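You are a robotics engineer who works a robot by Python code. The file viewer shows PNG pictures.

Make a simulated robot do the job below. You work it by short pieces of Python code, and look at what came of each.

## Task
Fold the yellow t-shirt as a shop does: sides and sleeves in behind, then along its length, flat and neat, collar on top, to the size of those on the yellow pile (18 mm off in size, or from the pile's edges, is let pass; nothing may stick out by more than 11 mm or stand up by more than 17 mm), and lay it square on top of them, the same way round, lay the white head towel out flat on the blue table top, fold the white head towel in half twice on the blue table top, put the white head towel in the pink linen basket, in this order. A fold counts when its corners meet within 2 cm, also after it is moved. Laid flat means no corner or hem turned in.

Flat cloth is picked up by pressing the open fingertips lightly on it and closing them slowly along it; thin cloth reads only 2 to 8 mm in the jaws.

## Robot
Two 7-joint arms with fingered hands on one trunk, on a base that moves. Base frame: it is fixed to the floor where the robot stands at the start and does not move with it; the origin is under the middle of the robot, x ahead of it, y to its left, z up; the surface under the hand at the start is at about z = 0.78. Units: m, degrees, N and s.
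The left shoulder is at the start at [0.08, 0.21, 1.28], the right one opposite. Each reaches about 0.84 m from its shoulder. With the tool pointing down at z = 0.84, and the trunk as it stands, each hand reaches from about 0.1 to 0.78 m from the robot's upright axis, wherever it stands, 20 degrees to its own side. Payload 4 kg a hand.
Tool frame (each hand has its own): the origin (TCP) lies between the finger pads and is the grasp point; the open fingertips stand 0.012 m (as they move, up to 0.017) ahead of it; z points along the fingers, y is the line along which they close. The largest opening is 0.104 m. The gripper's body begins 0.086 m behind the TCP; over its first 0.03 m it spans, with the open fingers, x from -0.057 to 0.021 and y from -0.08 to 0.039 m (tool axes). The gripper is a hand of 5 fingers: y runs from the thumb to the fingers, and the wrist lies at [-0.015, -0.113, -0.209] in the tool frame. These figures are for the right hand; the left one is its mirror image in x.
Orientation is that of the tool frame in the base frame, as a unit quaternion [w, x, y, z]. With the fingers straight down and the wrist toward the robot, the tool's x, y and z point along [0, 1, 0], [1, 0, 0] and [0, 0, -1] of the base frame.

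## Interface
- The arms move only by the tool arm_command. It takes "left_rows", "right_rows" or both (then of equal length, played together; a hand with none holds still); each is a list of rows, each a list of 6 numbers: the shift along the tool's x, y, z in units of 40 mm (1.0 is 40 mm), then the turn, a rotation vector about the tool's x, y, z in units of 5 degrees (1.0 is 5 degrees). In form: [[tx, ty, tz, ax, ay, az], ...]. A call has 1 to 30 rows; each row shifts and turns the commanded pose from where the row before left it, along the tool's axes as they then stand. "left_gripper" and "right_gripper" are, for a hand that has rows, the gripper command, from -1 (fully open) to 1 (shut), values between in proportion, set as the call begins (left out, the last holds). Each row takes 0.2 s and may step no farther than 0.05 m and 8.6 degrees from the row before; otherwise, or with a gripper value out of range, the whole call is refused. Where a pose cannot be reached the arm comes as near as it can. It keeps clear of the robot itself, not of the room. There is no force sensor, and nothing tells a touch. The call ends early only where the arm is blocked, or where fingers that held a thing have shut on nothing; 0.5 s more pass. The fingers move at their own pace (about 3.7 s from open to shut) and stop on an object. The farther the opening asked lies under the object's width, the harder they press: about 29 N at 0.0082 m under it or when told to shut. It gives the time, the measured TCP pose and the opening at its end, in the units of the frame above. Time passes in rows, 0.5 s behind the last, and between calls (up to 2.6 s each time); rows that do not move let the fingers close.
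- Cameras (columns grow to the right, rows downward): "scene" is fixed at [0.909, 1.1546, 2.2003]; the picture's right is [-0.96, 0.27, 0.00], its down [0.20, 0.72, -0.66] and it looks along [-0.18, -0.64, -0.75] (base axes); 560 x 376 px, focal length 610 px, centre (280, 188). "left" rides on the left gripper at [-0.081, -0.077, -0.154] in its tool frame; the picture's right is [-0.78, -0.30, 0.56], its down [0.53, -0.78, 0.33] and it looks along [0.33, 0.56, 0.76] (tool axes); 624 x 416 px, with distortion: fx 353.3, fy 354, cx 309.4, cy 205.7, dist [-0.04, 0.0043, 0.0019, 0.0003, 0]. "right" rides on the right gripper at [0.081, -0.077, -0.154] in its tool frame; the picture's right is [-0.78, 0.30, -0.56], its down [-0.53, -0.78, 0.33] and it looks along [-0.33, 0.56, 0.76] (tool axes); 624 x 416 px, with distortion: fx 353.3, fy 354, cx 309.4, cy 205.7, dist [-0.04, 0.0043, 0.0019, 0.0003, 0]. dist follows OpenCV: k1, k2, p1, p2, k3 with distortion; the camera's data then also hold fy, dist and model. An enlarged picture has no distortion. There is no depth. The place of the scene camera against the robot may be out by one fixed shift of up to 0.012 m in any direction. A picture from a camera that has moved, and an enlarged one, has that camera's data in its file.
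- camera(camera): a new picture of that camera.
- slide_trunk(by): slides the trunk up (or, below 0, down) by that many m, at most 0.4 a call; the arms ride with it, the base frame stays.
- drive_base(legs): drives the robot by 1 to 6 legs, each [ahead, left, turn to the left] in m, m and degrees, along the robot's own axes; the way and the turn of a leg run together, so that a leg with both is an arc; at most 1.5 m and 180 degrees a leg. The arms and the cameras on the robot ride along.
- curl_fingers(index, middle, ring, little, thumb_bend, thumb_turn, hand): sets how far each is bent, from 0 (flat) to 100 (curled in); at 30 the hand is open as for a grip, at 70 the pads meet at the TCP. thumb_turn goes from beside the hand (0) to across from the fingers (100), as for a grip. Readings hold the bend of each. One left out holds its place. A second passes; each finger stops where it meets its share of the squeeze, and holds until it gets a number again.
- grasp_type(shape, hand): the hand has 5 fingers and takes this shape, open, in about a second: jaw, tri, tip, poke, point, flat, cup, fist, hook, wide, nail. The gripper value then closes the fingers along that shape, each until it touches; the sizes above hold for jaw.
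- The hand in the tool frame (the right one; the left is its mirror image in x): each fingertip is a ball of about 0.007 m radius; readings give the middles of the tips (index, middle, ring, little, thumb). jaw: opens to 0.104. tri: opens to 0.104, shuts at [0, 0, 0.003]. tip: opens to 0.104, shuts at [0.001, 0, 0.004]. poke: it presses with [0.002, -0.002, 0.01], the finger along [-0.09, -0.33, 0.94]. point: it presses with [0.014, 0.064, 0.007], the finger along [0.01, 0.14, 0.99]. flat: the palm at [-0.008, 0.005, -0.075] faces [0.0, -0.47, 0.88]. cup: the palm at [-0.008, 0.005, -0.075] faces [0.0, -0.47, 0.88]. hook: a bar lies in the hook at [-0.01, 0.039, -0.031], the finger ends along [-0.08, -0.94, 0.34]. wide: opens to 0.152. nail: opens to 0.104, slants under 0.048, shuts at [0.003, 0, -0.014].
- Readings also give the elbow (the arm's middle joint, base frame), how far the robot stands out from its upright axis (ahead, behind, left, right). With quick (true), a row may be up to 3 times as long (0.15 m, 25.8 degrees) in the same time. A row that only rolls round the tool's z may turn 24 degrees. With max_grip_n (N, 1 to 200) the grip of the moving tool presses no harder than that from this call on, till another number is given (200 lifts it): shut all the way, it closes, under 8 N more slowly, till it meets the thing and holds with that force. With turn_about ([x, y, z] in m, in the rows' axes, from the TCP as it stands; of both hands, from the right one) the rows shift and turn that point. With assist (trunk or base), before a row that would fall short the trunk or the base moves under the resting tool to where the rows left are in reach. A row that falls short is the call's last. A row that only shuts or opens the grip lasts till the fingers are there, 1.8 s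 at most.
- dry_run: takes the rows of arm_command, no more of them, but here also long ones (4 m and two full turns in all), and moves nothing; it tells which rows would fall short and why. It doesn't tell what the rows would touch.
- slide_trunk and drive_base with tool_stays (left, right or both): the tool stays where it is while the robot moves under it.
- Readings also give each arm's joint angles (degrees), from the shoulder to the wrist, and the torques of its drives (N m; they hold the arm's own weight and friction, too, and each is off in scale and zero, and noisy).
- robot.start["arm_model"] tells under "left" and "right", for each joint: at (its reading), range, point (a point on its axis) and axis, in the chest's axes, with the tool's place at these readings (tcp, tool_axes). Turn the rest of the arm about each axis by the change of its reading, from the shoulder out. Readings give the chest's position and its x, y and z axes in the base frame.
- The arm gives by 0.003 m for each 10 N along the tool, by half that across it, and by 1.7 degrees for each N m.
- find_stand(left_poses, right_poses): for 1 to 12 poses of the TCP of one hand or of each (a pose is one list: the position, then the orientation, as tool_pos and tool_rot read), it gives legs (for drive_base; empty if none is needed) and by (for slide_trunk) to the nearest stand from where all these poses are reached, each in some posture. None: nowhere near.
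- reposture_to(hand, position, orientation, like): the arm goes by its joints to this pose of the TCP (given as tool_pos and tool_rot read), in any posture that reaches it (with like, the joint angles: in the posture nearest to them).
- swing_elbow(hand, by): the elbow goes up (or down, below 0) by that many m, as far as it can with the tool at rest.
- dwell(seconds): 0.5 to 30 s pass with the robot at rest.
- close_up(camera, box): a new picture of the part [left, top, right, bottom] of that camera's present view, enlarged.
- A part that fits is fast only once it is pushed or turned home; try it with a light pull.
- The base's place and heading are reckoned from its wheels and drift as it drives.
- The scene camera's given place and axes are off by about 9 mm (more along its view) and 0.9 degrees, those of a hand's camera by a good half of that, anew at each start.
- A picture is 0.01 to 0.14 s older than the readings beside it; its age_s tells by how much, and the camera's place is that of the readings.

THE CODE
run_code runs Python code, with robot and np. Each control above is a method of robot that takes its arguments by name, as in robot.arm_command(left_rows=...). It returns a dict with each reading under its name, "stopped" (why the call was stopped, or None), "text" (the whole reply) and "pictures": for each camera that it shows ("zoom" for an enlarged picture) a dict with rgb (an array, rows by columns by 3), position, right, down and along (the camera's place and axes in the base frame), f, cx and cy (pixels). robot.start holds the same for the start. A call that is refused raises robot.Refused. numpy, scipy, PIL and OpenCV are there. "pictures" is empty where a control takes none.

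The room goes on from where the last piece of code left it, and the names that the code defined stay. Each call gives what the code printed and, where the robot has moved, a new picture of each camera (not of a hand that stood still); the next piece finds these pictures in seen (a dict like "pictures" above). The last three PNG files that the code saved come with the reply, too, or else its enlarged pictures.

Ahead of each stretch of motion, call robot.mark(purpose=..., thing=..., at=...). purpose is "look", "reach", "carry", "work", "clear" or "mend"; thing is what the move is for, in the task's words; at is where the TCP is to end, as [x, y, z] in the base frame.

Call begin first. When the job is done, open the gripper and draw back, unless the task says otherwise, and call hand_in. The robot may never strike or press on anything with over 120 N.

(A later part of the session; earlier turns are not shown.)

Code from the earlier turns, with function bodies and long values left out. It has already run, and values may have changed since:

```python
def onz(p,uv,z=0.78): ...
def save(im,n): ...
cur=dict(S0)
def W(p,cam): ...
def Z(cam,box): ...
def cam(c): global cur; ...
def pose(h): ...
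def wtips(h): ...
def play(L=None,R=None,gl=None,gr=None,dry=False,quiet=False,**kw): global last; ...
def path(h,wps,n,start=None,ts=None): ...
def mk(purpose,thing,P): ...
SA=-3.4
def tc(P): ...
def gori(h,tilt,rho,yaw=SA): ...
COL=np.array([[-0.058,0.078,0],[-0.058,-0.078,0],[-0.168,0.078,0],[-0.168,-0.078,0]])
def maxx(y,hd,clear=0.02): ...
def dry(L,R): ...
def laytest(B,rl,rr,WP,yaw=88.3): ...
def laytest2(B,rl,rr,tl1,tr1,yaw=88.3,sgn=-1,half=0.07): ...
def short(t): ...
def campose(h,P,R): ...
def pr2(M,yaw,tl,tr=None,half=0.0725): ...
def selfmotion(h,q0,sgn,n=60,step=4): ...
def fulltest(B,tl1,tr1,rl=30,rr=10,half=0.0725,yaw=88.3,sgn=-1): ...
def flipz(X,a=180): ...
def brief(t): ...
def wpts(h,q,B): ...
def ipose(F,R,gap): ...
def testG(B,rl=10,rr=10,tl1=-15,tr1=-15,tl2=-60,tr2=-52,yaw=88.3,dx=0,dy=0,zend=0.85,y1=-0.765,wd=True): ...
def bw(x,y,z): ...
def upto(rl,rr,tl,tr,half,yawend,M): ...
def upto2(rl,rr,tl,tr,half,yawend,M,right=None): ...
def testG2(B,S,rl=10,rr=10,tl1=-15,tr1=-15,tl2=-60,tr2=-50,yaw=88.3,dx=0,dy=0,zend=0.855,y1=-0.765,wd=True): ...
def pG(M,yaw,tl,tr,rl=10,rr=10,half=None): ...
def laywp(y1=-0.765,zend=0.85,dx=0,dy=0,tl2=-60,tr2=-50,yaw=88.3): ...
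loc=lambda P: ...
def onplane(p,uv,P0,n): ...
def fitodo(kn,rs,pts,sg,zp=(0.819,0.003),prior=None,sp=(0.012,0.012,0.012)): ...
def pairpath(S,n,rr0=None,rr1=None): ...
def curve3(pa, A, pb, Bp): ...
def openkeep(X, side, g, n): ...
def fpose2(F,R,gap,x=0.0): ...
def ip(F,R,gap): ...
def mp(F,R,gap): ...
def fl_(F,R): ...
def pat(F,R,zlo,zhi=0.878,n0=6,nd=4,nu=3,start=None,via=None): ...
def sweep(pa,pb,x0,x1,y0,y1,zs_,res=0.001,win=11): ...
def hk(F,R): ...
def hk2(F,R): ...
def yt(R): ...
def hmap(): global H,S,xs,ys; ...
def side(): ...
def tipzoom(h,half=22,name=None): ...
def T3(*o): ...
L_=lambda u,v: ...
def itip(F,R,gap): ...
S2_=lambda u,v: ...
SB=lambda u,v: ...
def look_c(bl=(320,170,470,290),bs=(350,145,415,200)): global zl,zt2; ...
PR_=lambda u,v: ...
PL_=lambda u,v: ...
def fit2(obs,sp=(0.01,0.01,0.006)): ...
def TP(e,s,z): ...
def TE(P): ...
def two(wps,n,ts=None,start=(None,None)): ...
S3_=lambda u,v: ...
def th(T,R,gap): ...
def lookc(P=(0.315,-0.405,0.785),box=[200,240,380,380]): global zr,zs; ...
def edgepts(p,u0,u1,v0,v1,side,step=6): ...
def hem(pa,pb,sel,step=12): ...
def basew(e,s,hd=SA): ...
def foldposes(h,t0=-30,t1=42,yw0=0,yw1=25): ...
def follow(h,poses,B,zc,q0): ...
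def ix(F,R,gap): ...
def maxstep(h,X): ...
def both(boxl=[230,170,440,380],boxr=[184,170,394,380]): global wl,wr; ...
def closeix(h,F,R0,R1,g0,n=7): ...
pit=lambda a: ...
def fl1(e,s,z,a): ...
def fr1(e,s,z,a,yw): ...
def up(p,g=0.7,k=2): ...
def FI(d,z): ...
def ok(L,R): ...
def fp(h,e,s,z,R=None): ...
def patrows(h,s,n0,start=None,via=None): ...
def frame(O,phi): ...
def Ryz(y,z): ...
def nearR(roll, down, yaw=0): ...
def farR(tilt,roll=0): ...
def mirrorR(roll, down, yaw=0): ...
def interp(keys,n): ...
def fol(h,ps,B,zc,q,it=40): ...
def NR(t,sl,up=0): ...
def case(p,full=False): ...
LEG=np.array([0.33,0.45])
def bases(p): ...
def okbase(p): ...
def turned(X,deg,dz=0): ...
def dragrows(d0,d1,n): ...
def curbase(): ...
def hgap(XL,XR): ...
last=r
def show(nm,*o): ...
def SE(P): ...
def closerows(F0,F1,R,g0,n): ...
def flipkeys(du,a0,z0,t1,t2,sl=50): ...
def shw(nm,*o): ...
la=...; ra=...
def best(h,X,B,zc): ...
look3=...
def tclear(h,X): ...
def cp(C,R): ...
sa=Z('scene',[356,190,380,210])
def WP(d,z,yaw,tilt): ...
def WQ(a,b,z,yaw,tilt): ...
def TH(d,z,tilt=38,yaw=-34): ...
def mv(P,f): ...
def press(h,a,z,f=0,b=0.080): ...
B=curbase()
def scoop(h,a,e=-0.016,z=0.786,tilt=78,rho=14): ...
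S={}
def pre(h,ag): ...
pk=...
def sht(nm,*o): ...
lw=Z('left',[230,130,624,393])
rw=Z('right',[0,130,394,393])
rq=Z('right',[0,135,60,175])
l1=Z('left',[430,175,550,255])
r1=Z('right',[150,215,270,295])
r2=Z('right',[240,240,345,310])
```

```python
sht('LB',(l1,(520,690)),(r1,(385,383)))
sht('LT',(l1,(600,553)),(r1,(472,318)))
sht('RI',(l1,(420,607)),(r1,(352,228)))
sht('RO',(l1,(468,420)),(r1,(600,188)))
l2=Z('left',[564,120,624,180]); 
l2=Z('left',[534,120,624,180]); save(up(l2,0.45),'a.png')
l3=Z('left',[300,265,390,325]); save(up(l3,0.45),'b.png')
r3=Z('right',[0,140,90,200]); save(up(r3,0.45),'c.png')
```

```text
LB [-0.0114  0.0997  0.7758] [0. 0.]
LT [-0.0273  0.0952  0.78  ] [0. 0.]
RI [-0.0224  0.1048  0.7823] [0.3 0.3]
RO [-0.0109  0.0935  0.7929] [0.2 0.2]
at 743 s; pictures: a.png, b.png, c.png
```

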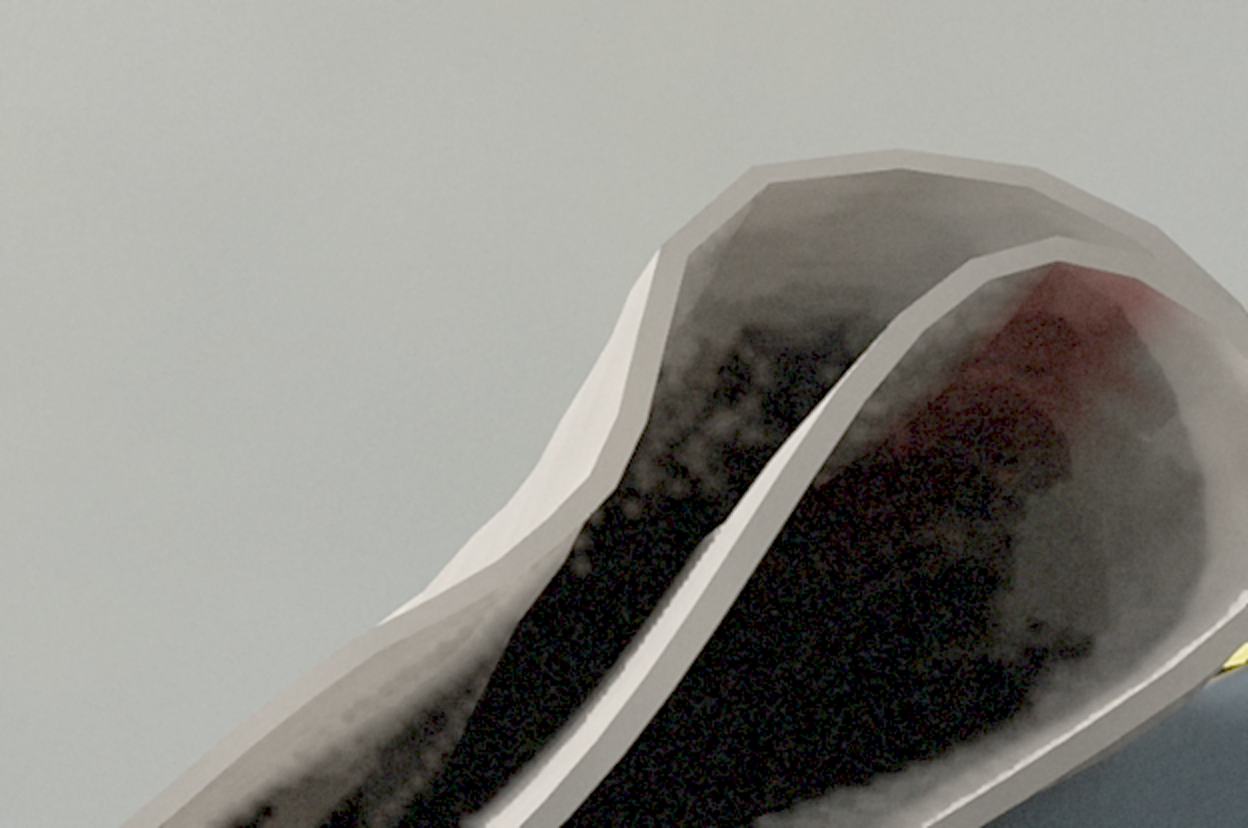

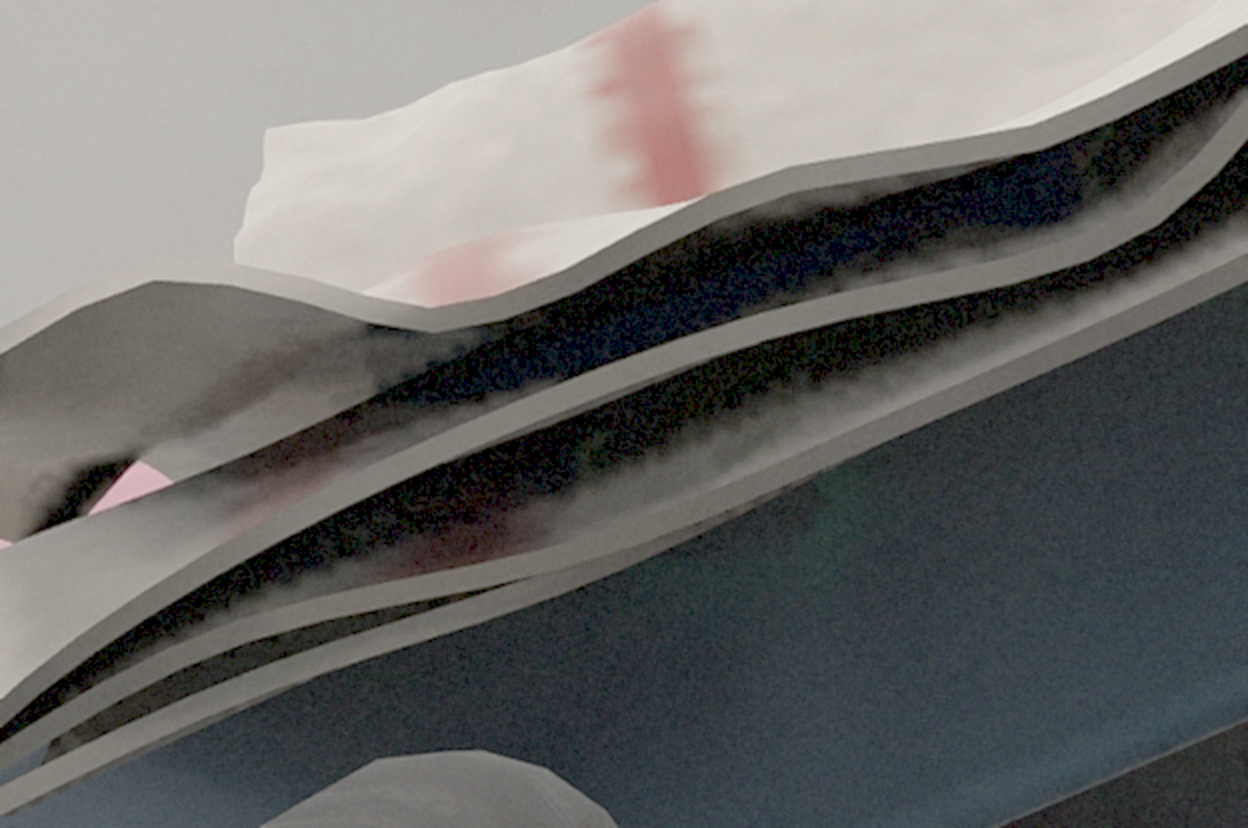

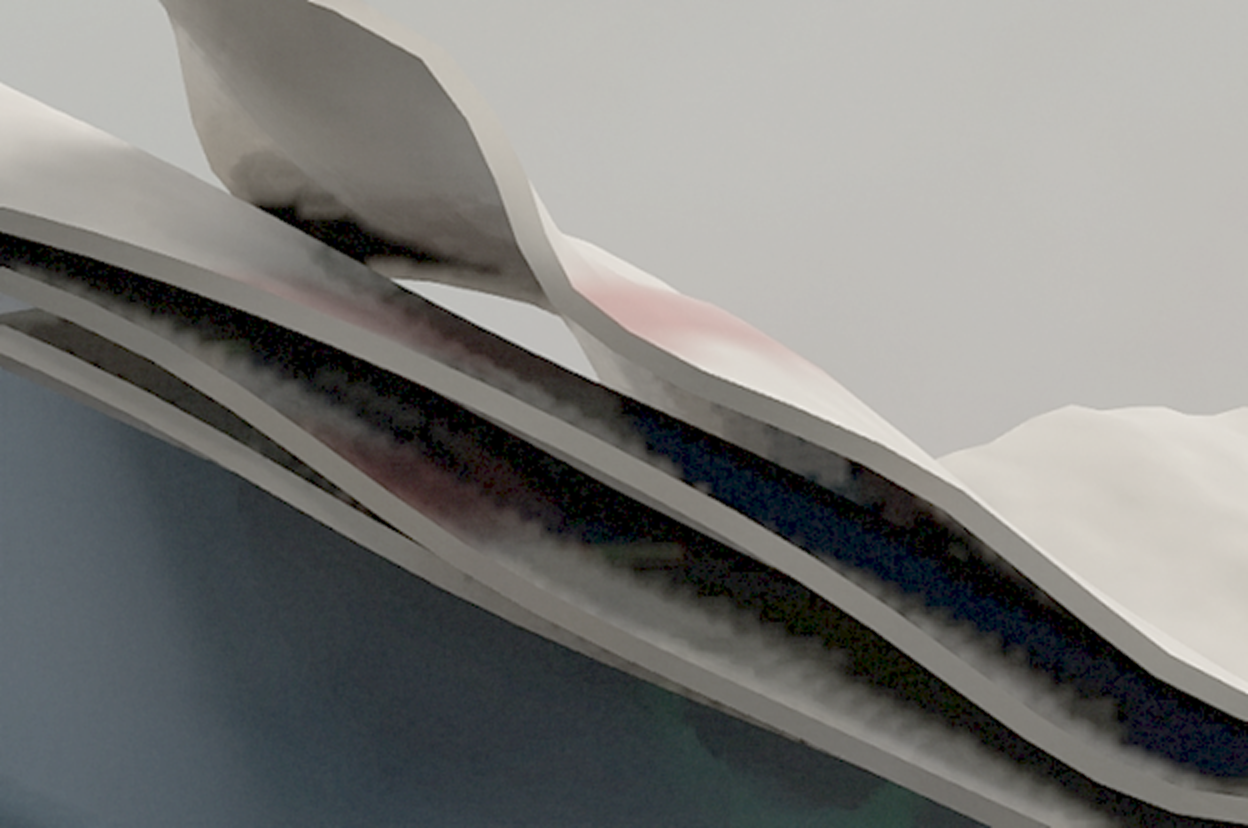

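```python
SL,SR=0.206,0.033
def sc(h,e,z,tilt=78,rho=14): return (TP(e,(SL if h=='left' else SR)+(0.0003 if h=='left' else 0.0019),z),gori(h,tilt,rho))
L=path('left',[sc('left',-0.04,0.786),sc('left',-0.0092,0.785)],7)
R=path('right',[sc('right',-0.04,0.787),sc('right',-0.0095,0.786)],7)
if ok(L,R):
    mk('reach','white head towel',L[-1][0])
    r=play(L,R)
    for h in('left','right'): print(h,np.round(TE(wtips(h)[4]),4),np.round(TE(wtips(h)[0]),4))
    cam('left');cam('right');cam('scene')
    save(up(Z('left',[230,200,470,360]),0.55),'a.png'); save(up(Z('right',[154,200,394,360]),0.55),'b.png')
    pk=Z('scene',[310,140,430,220]); save(up(pk,0.65),'c.png')
```

```text
t 744.8 stopped None base [-0.1899, -0.0125, -4.1] chest z 1.2796
left [0.2386 0.0355 0.7854] err mm [-1.  -1.   0.4] deg 0.2 gap 0.047 q [8, 2, -41, 24, 19, 92, -4] elb [-0.1   0.2   0.98]
right [ 0.2286 -0.1366  0.7856] err mm [-0.6 -2.  -0.4] deg 0.2 gap 0.0466 q [26, 3, -62, 24, 21, 91, -4] elb [-0.13 -0.25  0.98]
left [-0.0138  0.205   0.7535] [0.0007 0.2041 0.815 ]
right [-0.0133  0.0336  0.7535] [0.0005 0.0341 0.8152]
at 745 s; pictures: scene, right, left, a.png, b.png, c.png
```

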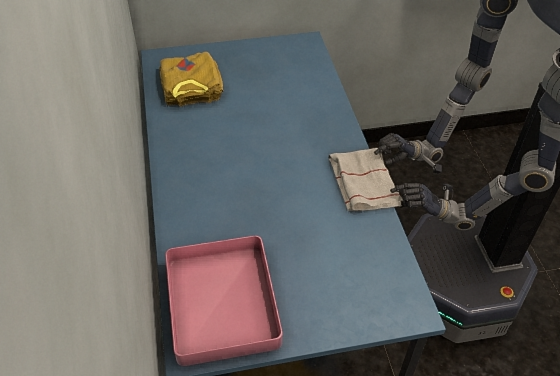

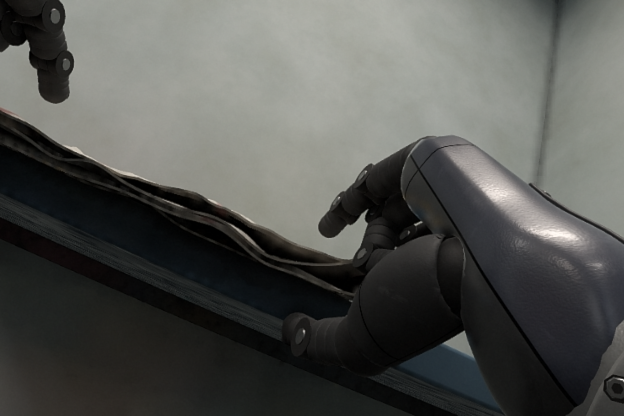

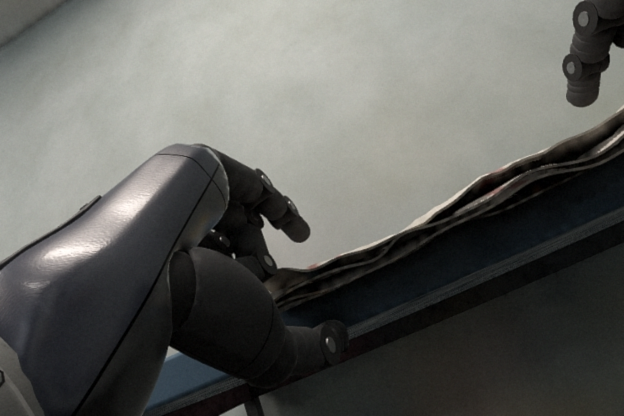

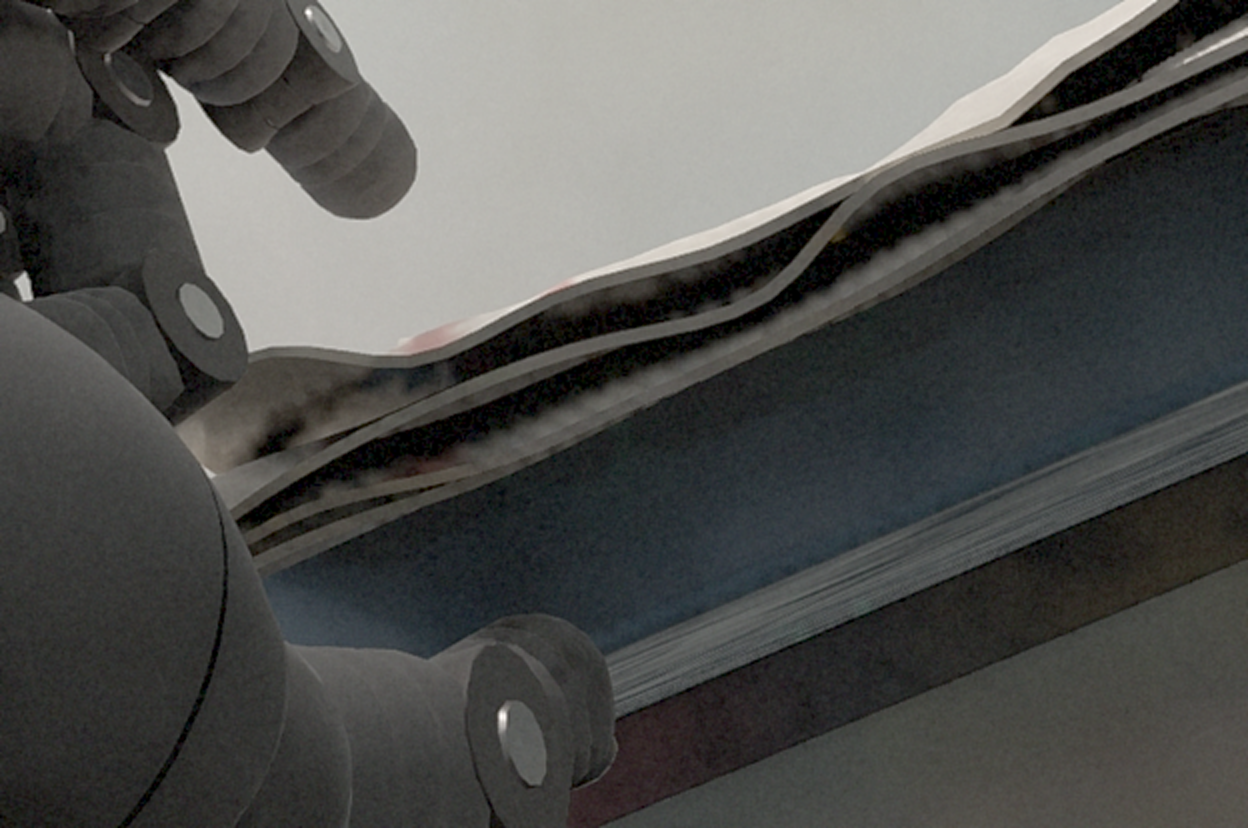

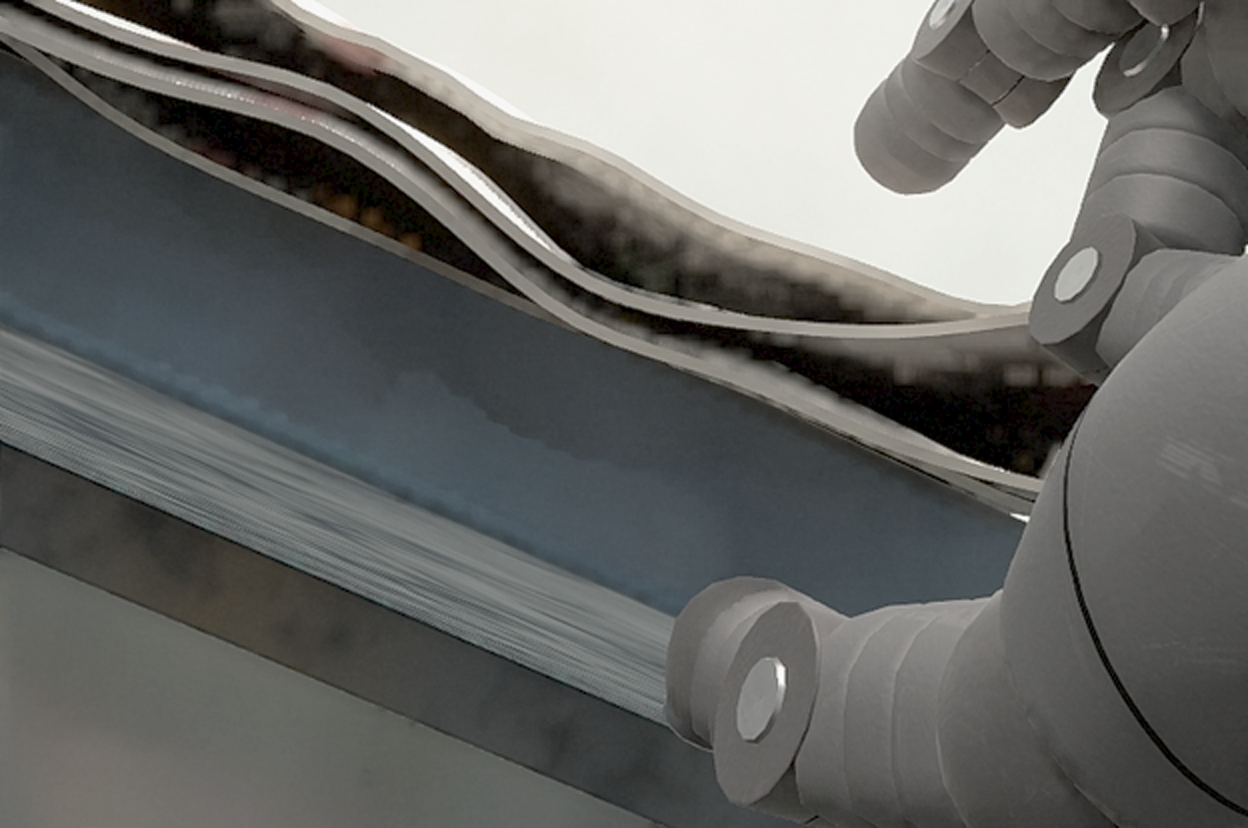

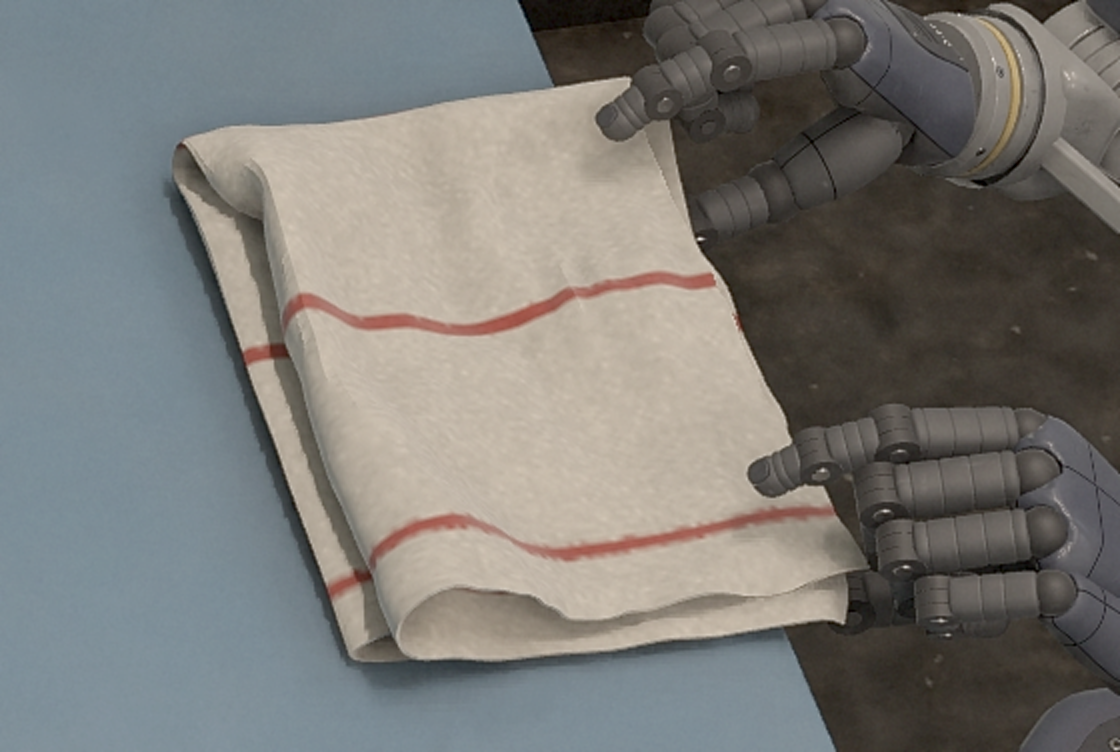

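```python
L=[pose('left')]*9; R=[pose('right')]*9
mk('reach','white head towel',L[-1][0])
r=play(L,R,gl=1,gr=1)
for h in('left','right'): print(h,np.round(TE(wtips(h)[4]),4),np.round(TE(wtips(h)[0]),4))
cam('left');cam('right');cam('scene')
save(up(Z('left',[260,230,410,330]),0.55),'a.png'); save(up(Z('right',[214,225,364,325]),0.55),'b.png')
pk=Z('scene',[310,140,430,220]); save(up(pk,0.65),'c.png')
```

```text
t 748.6 stopped None base [-0.19, -0.0125, -4.1] chest z 1.2797
left [0.2385 0.0357 0.7855] err mm [-1.1 -0.8  0.5] deg 0.2 gap 0.0 q [8, 2, -41, 24, 19, 92, -4] elb [-0.1   0.2   0.98]
right [ 0.2284 -0.1366  0.7858] err mm [-0.8 -2.  -0.2] deg 0.3 gap 0.0 q [26, 3, -62, 24, 22, 91, -4] elb [-0.13 -0.25  0.98]
left [-0.0079  0.203   0.7762] [-0.0046  0.2021  0.7913]
right [-0.0088  0.0354  0.7759] [-0.0056  0.0407  0.7913]
at 749 s; pictures: scene, right, left, a.png, b.png, c.png
```

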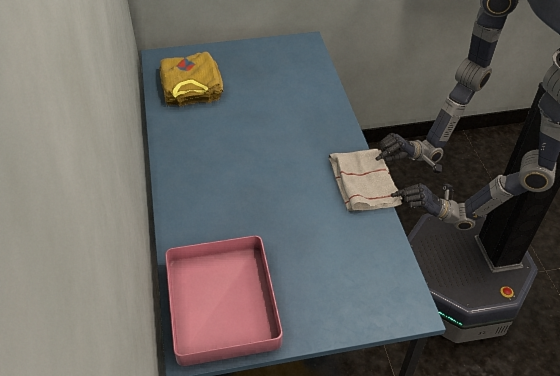

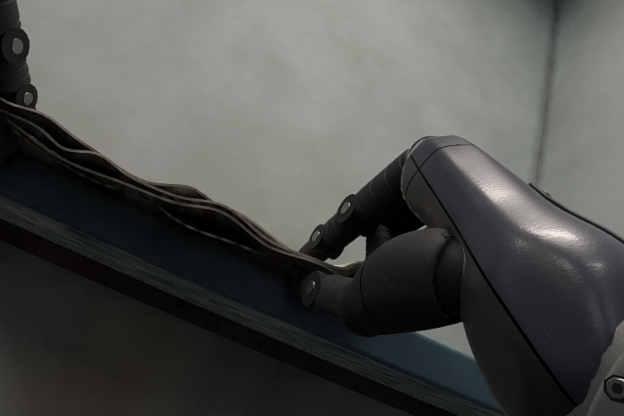

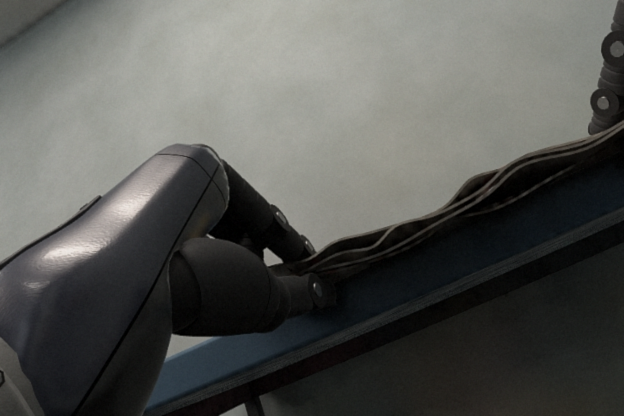

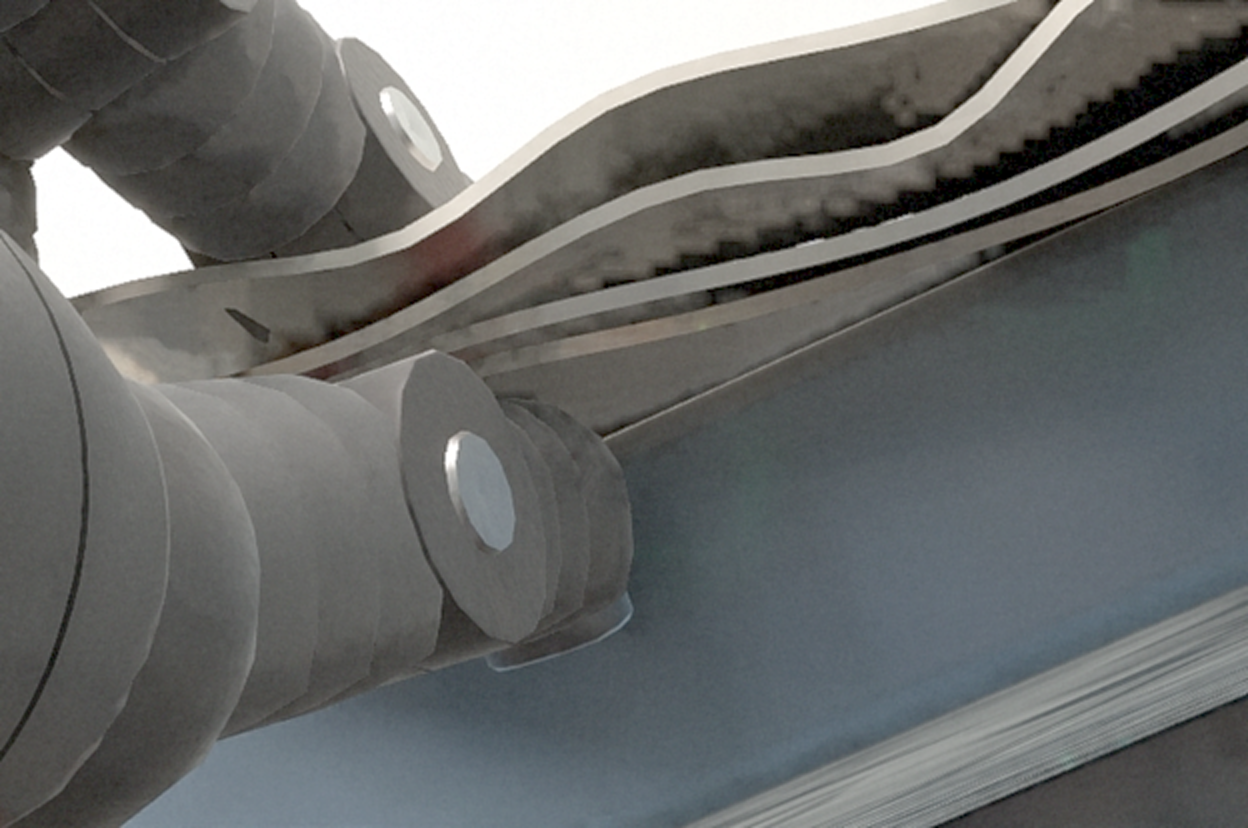

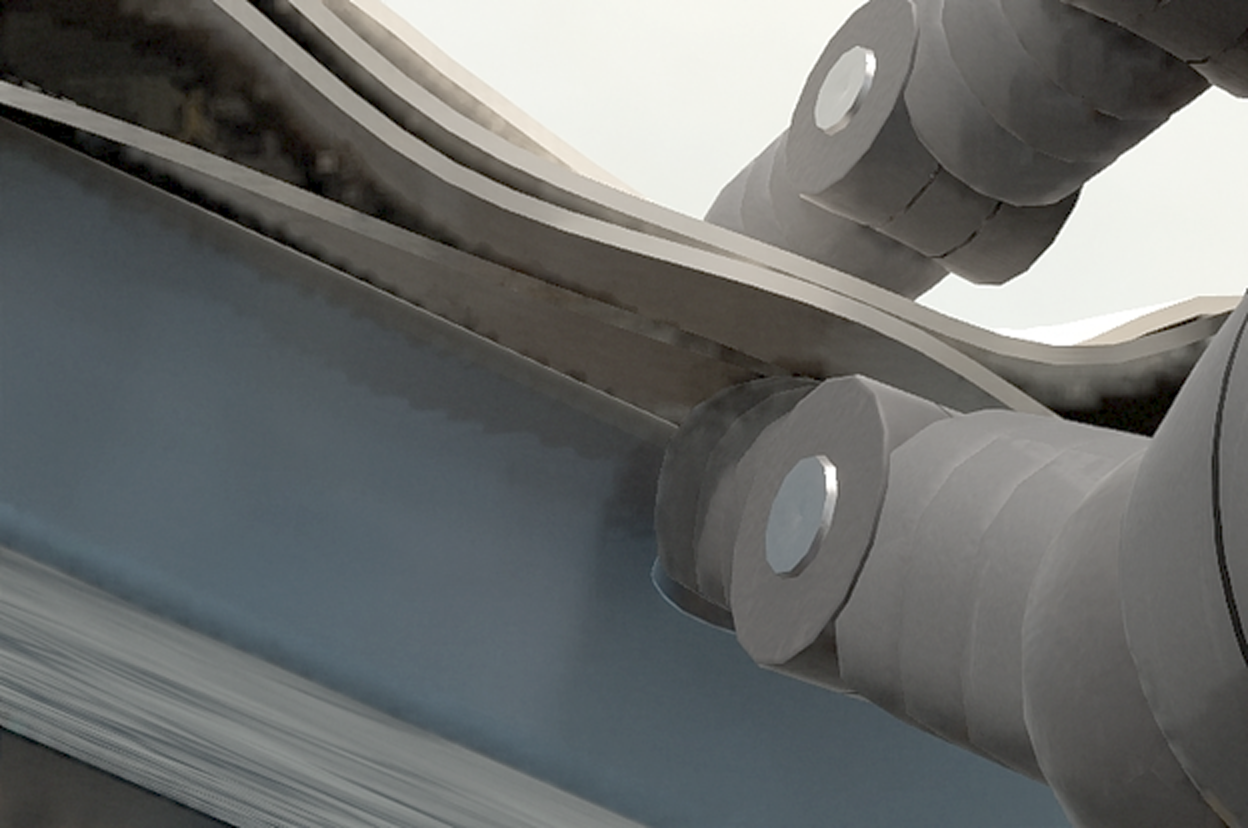

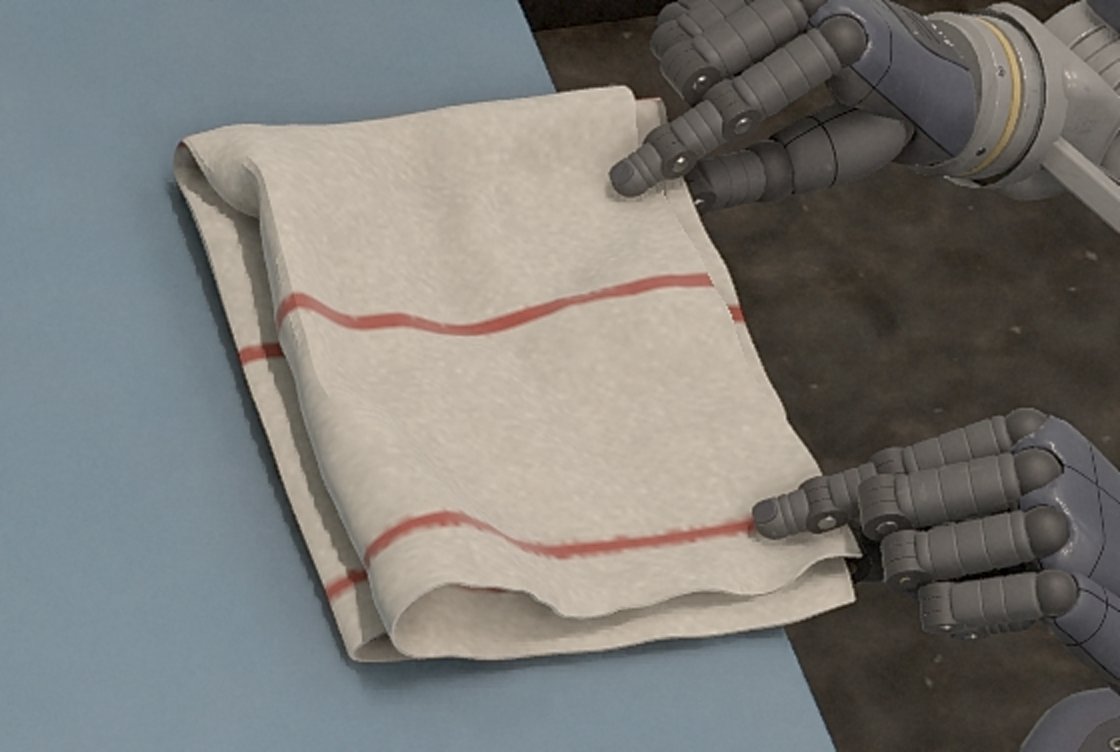

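```python
bk=Z('scene',[130,222,325,372]); save(up(bk,0.8),'c.png'); print(bk['rgb'].shape, LEG, COL)
```

```text
(376, 560, 3) [0.33 0.45] [[-0.058  0.078  0.   ]
 [-0.058 -0.078  0.   ]
 [-0.168  0.078  0.   ]
 [-0.168 -0.078  0.   ]]
at 749 s; pictures: c.png
```

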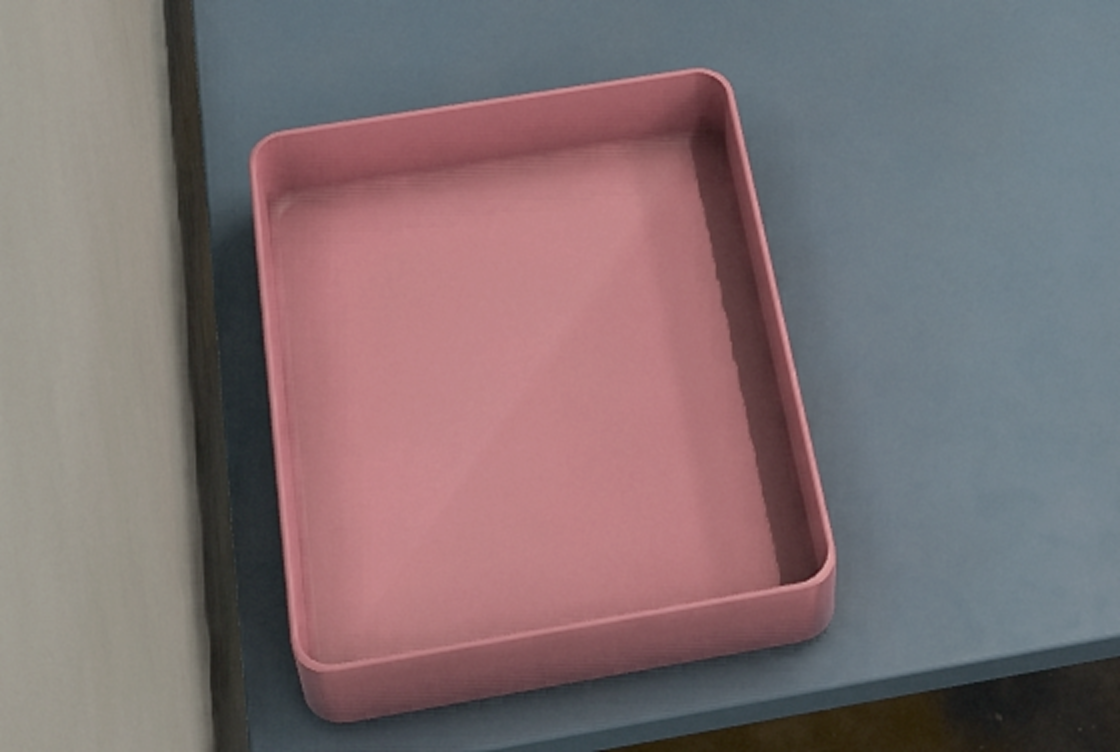

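```python
for nm,pts,z in(('near rim',[(738,130),(826,545)],0.835),('far rim',[(256,180),(298,640)],0.835),('right rim',[(300,132),(680,73)],0.835),('left rim',[(340,667),(800,586)],0.835),('left bottom',[(360,720),(800,642)],0.781),('floor right',[(310,190),(680,135)],0.784)):
    print(nm,[np.round(TE(onz(bk,np.array(p)/2,z)),3).tolist() for p in pts],[np.round(onz(bk,np.array(p)/2,z),3).tolist() for p in pts])
print(np.round(TE(np.array([0.11,0.17,0])),3), maxx(0.17,SA))
```

```text
near rim [[0.43, 0.358, 0.835], [0.433, 0.619, 0.835]] [[0.687, 0.161, 0.835], [0.705, 0.422, 0.835]]
far rim [[0.696, 0.341, 0.835], [0.695, 0.62, 0.835]] [[0.951, 0.129, 0.835], [0.968, 0.408, 0.835]]
right rim [[0.669, 0.313, 0.835], [0.455, 0.312, 0.835]] [[0.923, 0.103, 0.835], [0.71, 0.115, 0.835]]
left rim [[0.677, 0.638, 0.835], [0.45, 0.639, 0.835]] [[0.95, 0.427, 0.835], [0.723, 0.441, 0.835]]
left bottom [[0.673, 0.64, 0.781], [0.45, 0.641, 0.781]] [[0.946, 0.429, 0.781], [0.724, 0.443, 0.781]]
floor right [[0.67, 0.316, 0.784], [0.458, 0.317, 0.784]] [[0.924, 0.105, 0.784], [0.712, 0.12, 0.784]]
[-0.147  0.332  0.   ] 0.29469885897913545
at 749 s; pictures: none, as the robot has not moved
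```

```python
XL0,XR0=pose('left'),pose('right')
sL0,sR0=TE(XL0[0])[1],TE(XR0[0])[1]; print(sL0,sR0)
def G2(h,e,z,tilt,ds=0,rho=14,de=0): return (TP(e,(sL0 if h=='left' else sR0)+ds,z),gori(h,tilt,rho))
DS=0.350
lift=[(-0.006,0.825,66),(0.012,0.865,55),(0.04,0.905,49),(0.075,0.955,46),(0.10,1.02,45)]
lay=[(0.55,1.015,45),(0.635,0.975,45),(0.640,0.945,45),(0.60,0.915,46),(0.56,0.885,48),(0.54,0.862,52)]
for h in('left','right'):
    X=path(h,[G2(h,*w) for w in lift],16)
    for zc in(1.28,1.2):
        ms,qs=fol(h,X,B,zc,last[h+'_joint angles']); print(h,zc,[round(float(m[0])) for m in ms],qs[-1].round())
    print([float(tclear(h,x)[0]) for x in X])
    S[h]=(X,qs[-1])
for (e,s,hd) in((-0.147,0.332,SA),(-0.12,0.32,SA),(-0.17,0.37,SA),(-0.13,0.33,5)):
    B2=basew(e,s,hd); print((e,s,hd),'leg dist',np.round(np.hypot(B2[0]-LEG[0],B2[1]-LEG[1]),3),'maxx',round(maxx(B2[1],hd)-B2[0],3))
    for zc in(1.28,1.2,1.14):
        o=[]
        for h in('left','right'):
            X=[G2(h,*w,ds=DS) for w in lay]
            ms,qs=fol(h,X,B2,zc,S[h][1]); o.append([round(float(m[0])) for m in ms])
        print('  ',zc,o)
```

```text
0.20629999999999998 0.03489999999999997
left 1.28 [28, 37, 45, 49, 46, 43, 42, 43, 44, 47, 46, 44, 41, 39, 38, 37] [  3.  -5. -17. 110.  -8. -22.  16.]
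left 1.2 [48, 46, 43, 40, 38, 38, 38, 40, 37, 34, 32, 31, 30, 29, 28, 27] [  5.   4. -20. 120.  -7. -41.  17.]
[-0.0, 0.005, 0.015, 0.027, 0.039, 0.051, 0.067, 0.084, 0.104, 0.124, 0.144, 0.164, 0.183, 0.2, 0.214, 0.224]
right 1.28 [28, 37, 45, 48, 44, 42, 41, 42, 44, 48, 47, 44, 42, 40, 39, 38] [-31.  -5.  16. 109.  -7. -22.  18.]
right 1.2 [47, 44, 41, 39, 37, 37, 38, 41, 37, 35, 33, 31, 30, 29, 28, 28] [-27.   4.  13. 119.  -2. -40.  11.]
[0.001, 0.006, 0.015, 0.027, 0.039, 0.052, 0.067, 0.085, 0.104, 0.124, 0.144, 0.164, 0.183, 0.2, 0.214, 0.224]
(-0.147, 0.332, -3.4) leg dist 0.356 maxx 0.185
   1.28 [[72, 39, 30, 39, 43, 39], [61, 23, 8, 22, 28, 23]]
   1.2 [[65, 52, 46, 55, 61, 57], [70, 39, 32, 43, 49, 48]]
   1.14 [[61, 58, 53, 63, 70, 70], [71, 46, 41, 52, 59, 49]]
(-0.12, 0.32, -3.4) leg dist 0.352 maxx 0.158
   1.28 [[67, 48, 41, 47, 50, 46], [66, 34, 24, 32, 36, 31]]
   1.2 [[59, 60, 55, 62, 67, 59], [70, 47, 41, 50, 46, 42]]
   1.14 [[55, 65, 62, 70, 69, 69], [66, 53, 49, 58, 64, 57]]
(-0.17, 0.37, -3.4) leg dist 0.341 maxx 0.208
   1.28 [[67, 31, 20, 31, 37, 33], [60, 18, -26, 17, 25, 20]]
   1.2 [[69, 45, 39, 49, 56, 55], [68, 35, 28, 40, 47, 46]]
   1.14 [[65, 51, 47, 57, 65, 66], [72, 42, 37, 49, 57, 58]]
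(-0.13, 0.33, 5) leg dist 0.349 maxx 0.156
   1.28 [[69, 33, 23, 33, 38, 34], [71, 45, 37, 43, 46, 41]]
   1.2 [[68, 47, 41, 51, 57, 56], [62, 57, 52, 59, 56, 46]]
   1.14 [[64, 53, 48, 59, 66, 67], [59, 63, 59, 67, 70, 50]]
at 749 s; pictures: none, as the robot has not moved
```

```python
L=path('left',[G2('left',-0.0095,0.80,73)]+[G2('left',*w) for w in lift[:2]],9); R=path('right',[G2('right',-0.0095,0.80,73)]+[G2('right',*w) for w in lift[:2]],9)
if ok(L,R):
    mk('carry','white head towel',G2('left',*lift[-1])[0])
    r=play(L,R)
    cam('left');cam('right');cam('scene')
    save(up(Z('left',[240,210,540,410]),0.55),'a.png'); save(up(Z('right',[84,205,384,405]),0.55),'b.png')
    pk=Z('scene',[310,130,430,210]); save(up(pk,0.65),'c.png')
```

```text
t 751.2 stopped None base [-0.19, -0.0125, -4.1] chest z 1.2794
left [0.2592 0.0343 0.8655] err mm [-1.5 -1.   0.5] deg 0.3 gap 0.0 q [15, -25, -19, 84, -15, 32, 13] elb [-0.24  0.17  1.02]
right [ 0.2495 -0.1383  0.8648] err mm [-1.2 -2.5 -0.2] deg 0.3 gap 0.0 q [26, -26, -23, 84, -32, 35, 26] elb [-0.26 -0.16  1.02]
at 751 s; pictures: scene, right, left, a.png, b.png, c.png
```

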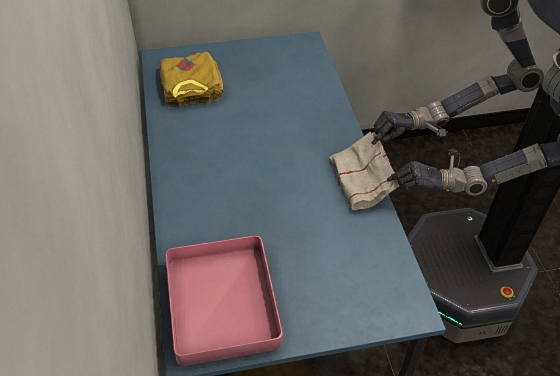

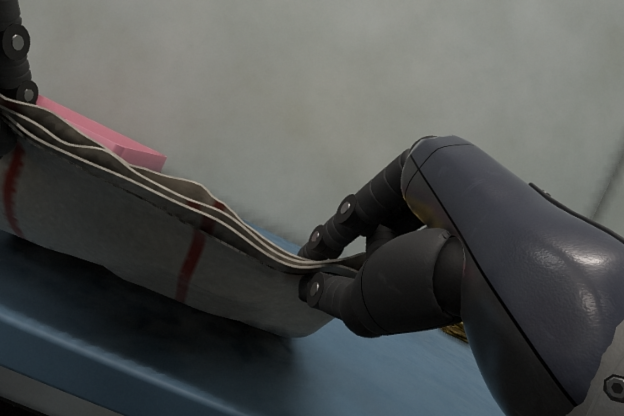

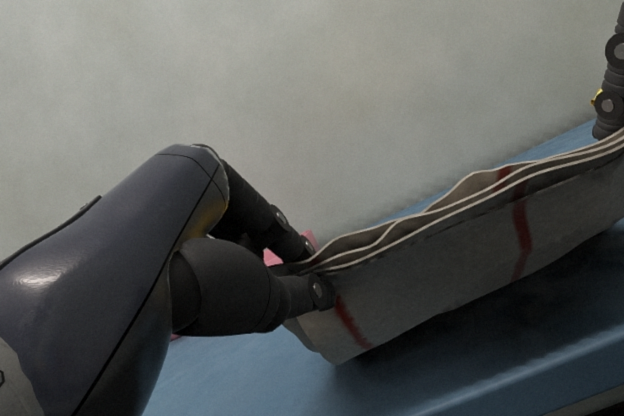

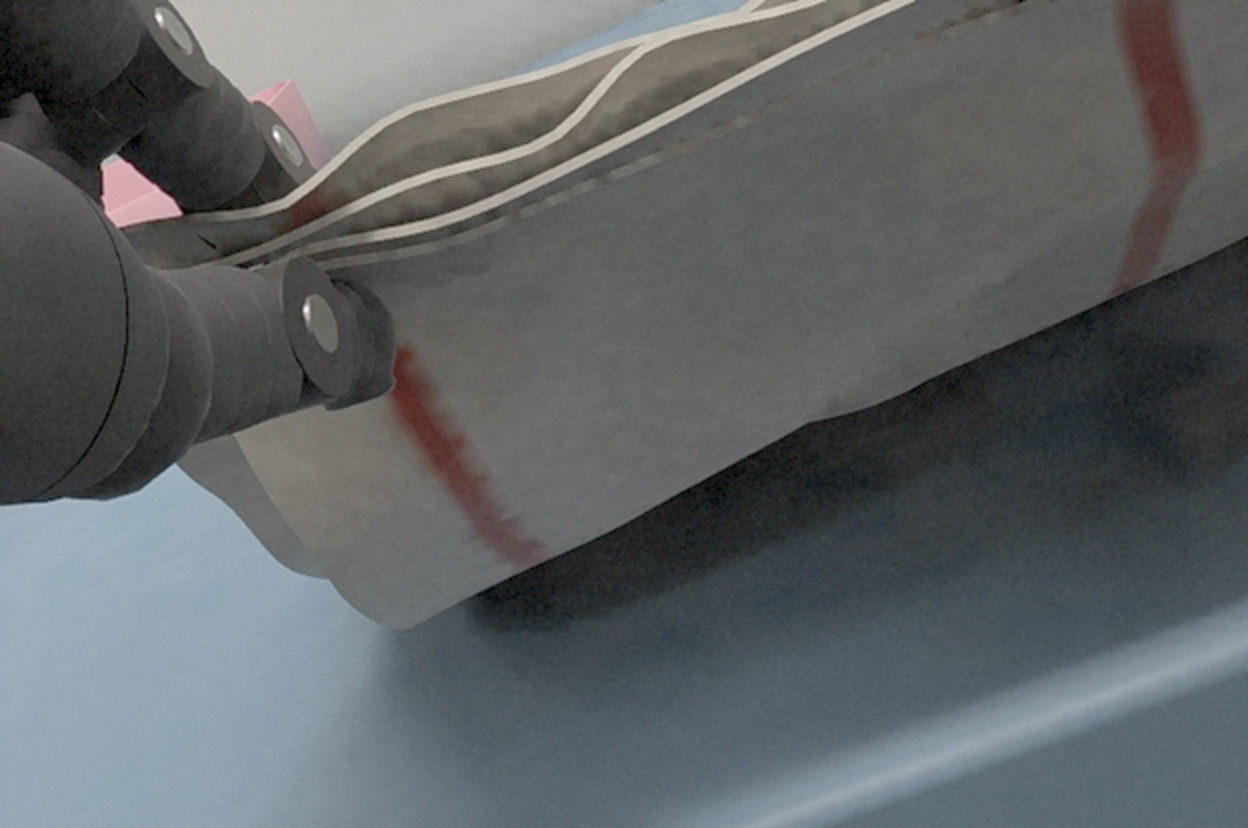

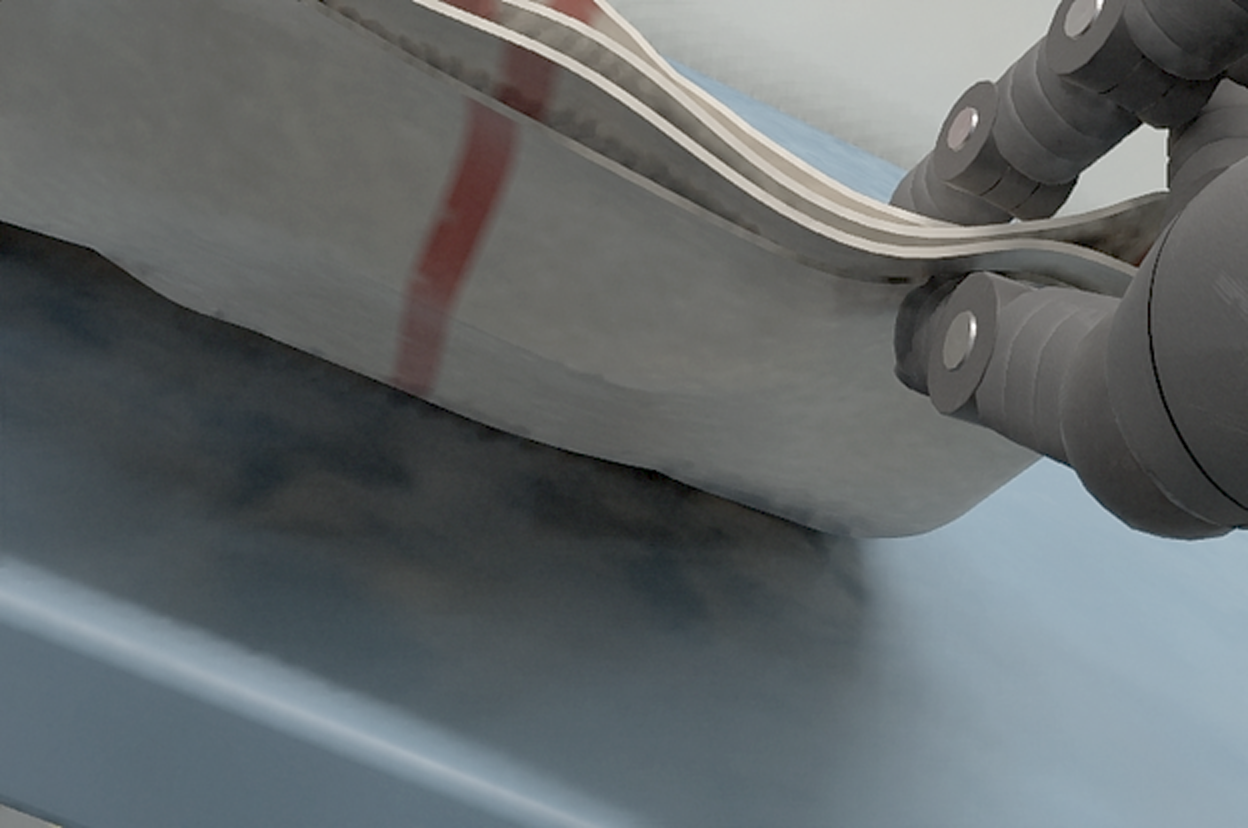

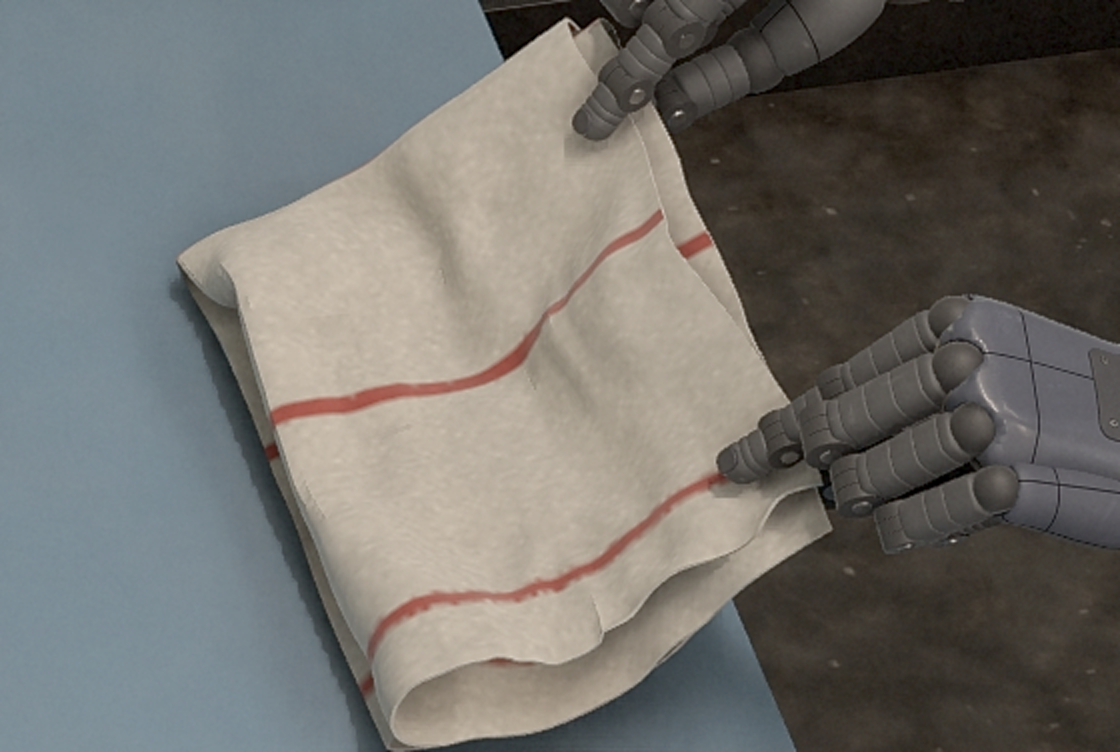

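```python
lift2=[(0.042,0.905,48),(0.08,0.955,44),(0.115,1.02,43)]
L=path('left',[G2('left',*w) for w in lift2],12); R=path('right',[G2('right',*w) for w in lift2],12)
if ok(L,R):
    mk('carry','white head towel',L[-1][0])
    r=play(L,R)
    cam('left');cam('right');cam('scene')
    save(up(W(cur['left'],'left'),0.55),'a.png'); save(up(W(cur['right'],'right'),0.55),'b.png')
    pk=Z('scene',[280,85,430,185]); save(up(pk,0.65),'c.png')
```

```text
t 754.1 stopped None base [-0.19, -0.0125, -4.1] chest z 1.2794
left [0.3619 0.0272 1.021 ] err mm [-1.7 -1.9  1. ] deg 0.5 gap 0.0 q [2, -3, -15, 110, -8, -26, 16] elb [-0.13  0.2   0.98]
right [ 0.3532 -0.1442  1.0201] err mm [-0.2 -2.2  0.1] deg 0.3 gap 0.0 q [-33, -2, 19, 109, -4, -26, 15] elb [-0.15 -0.24  0.98]
at 755 s; pictures: scene, right, left, a.png, b.png, c.png
```

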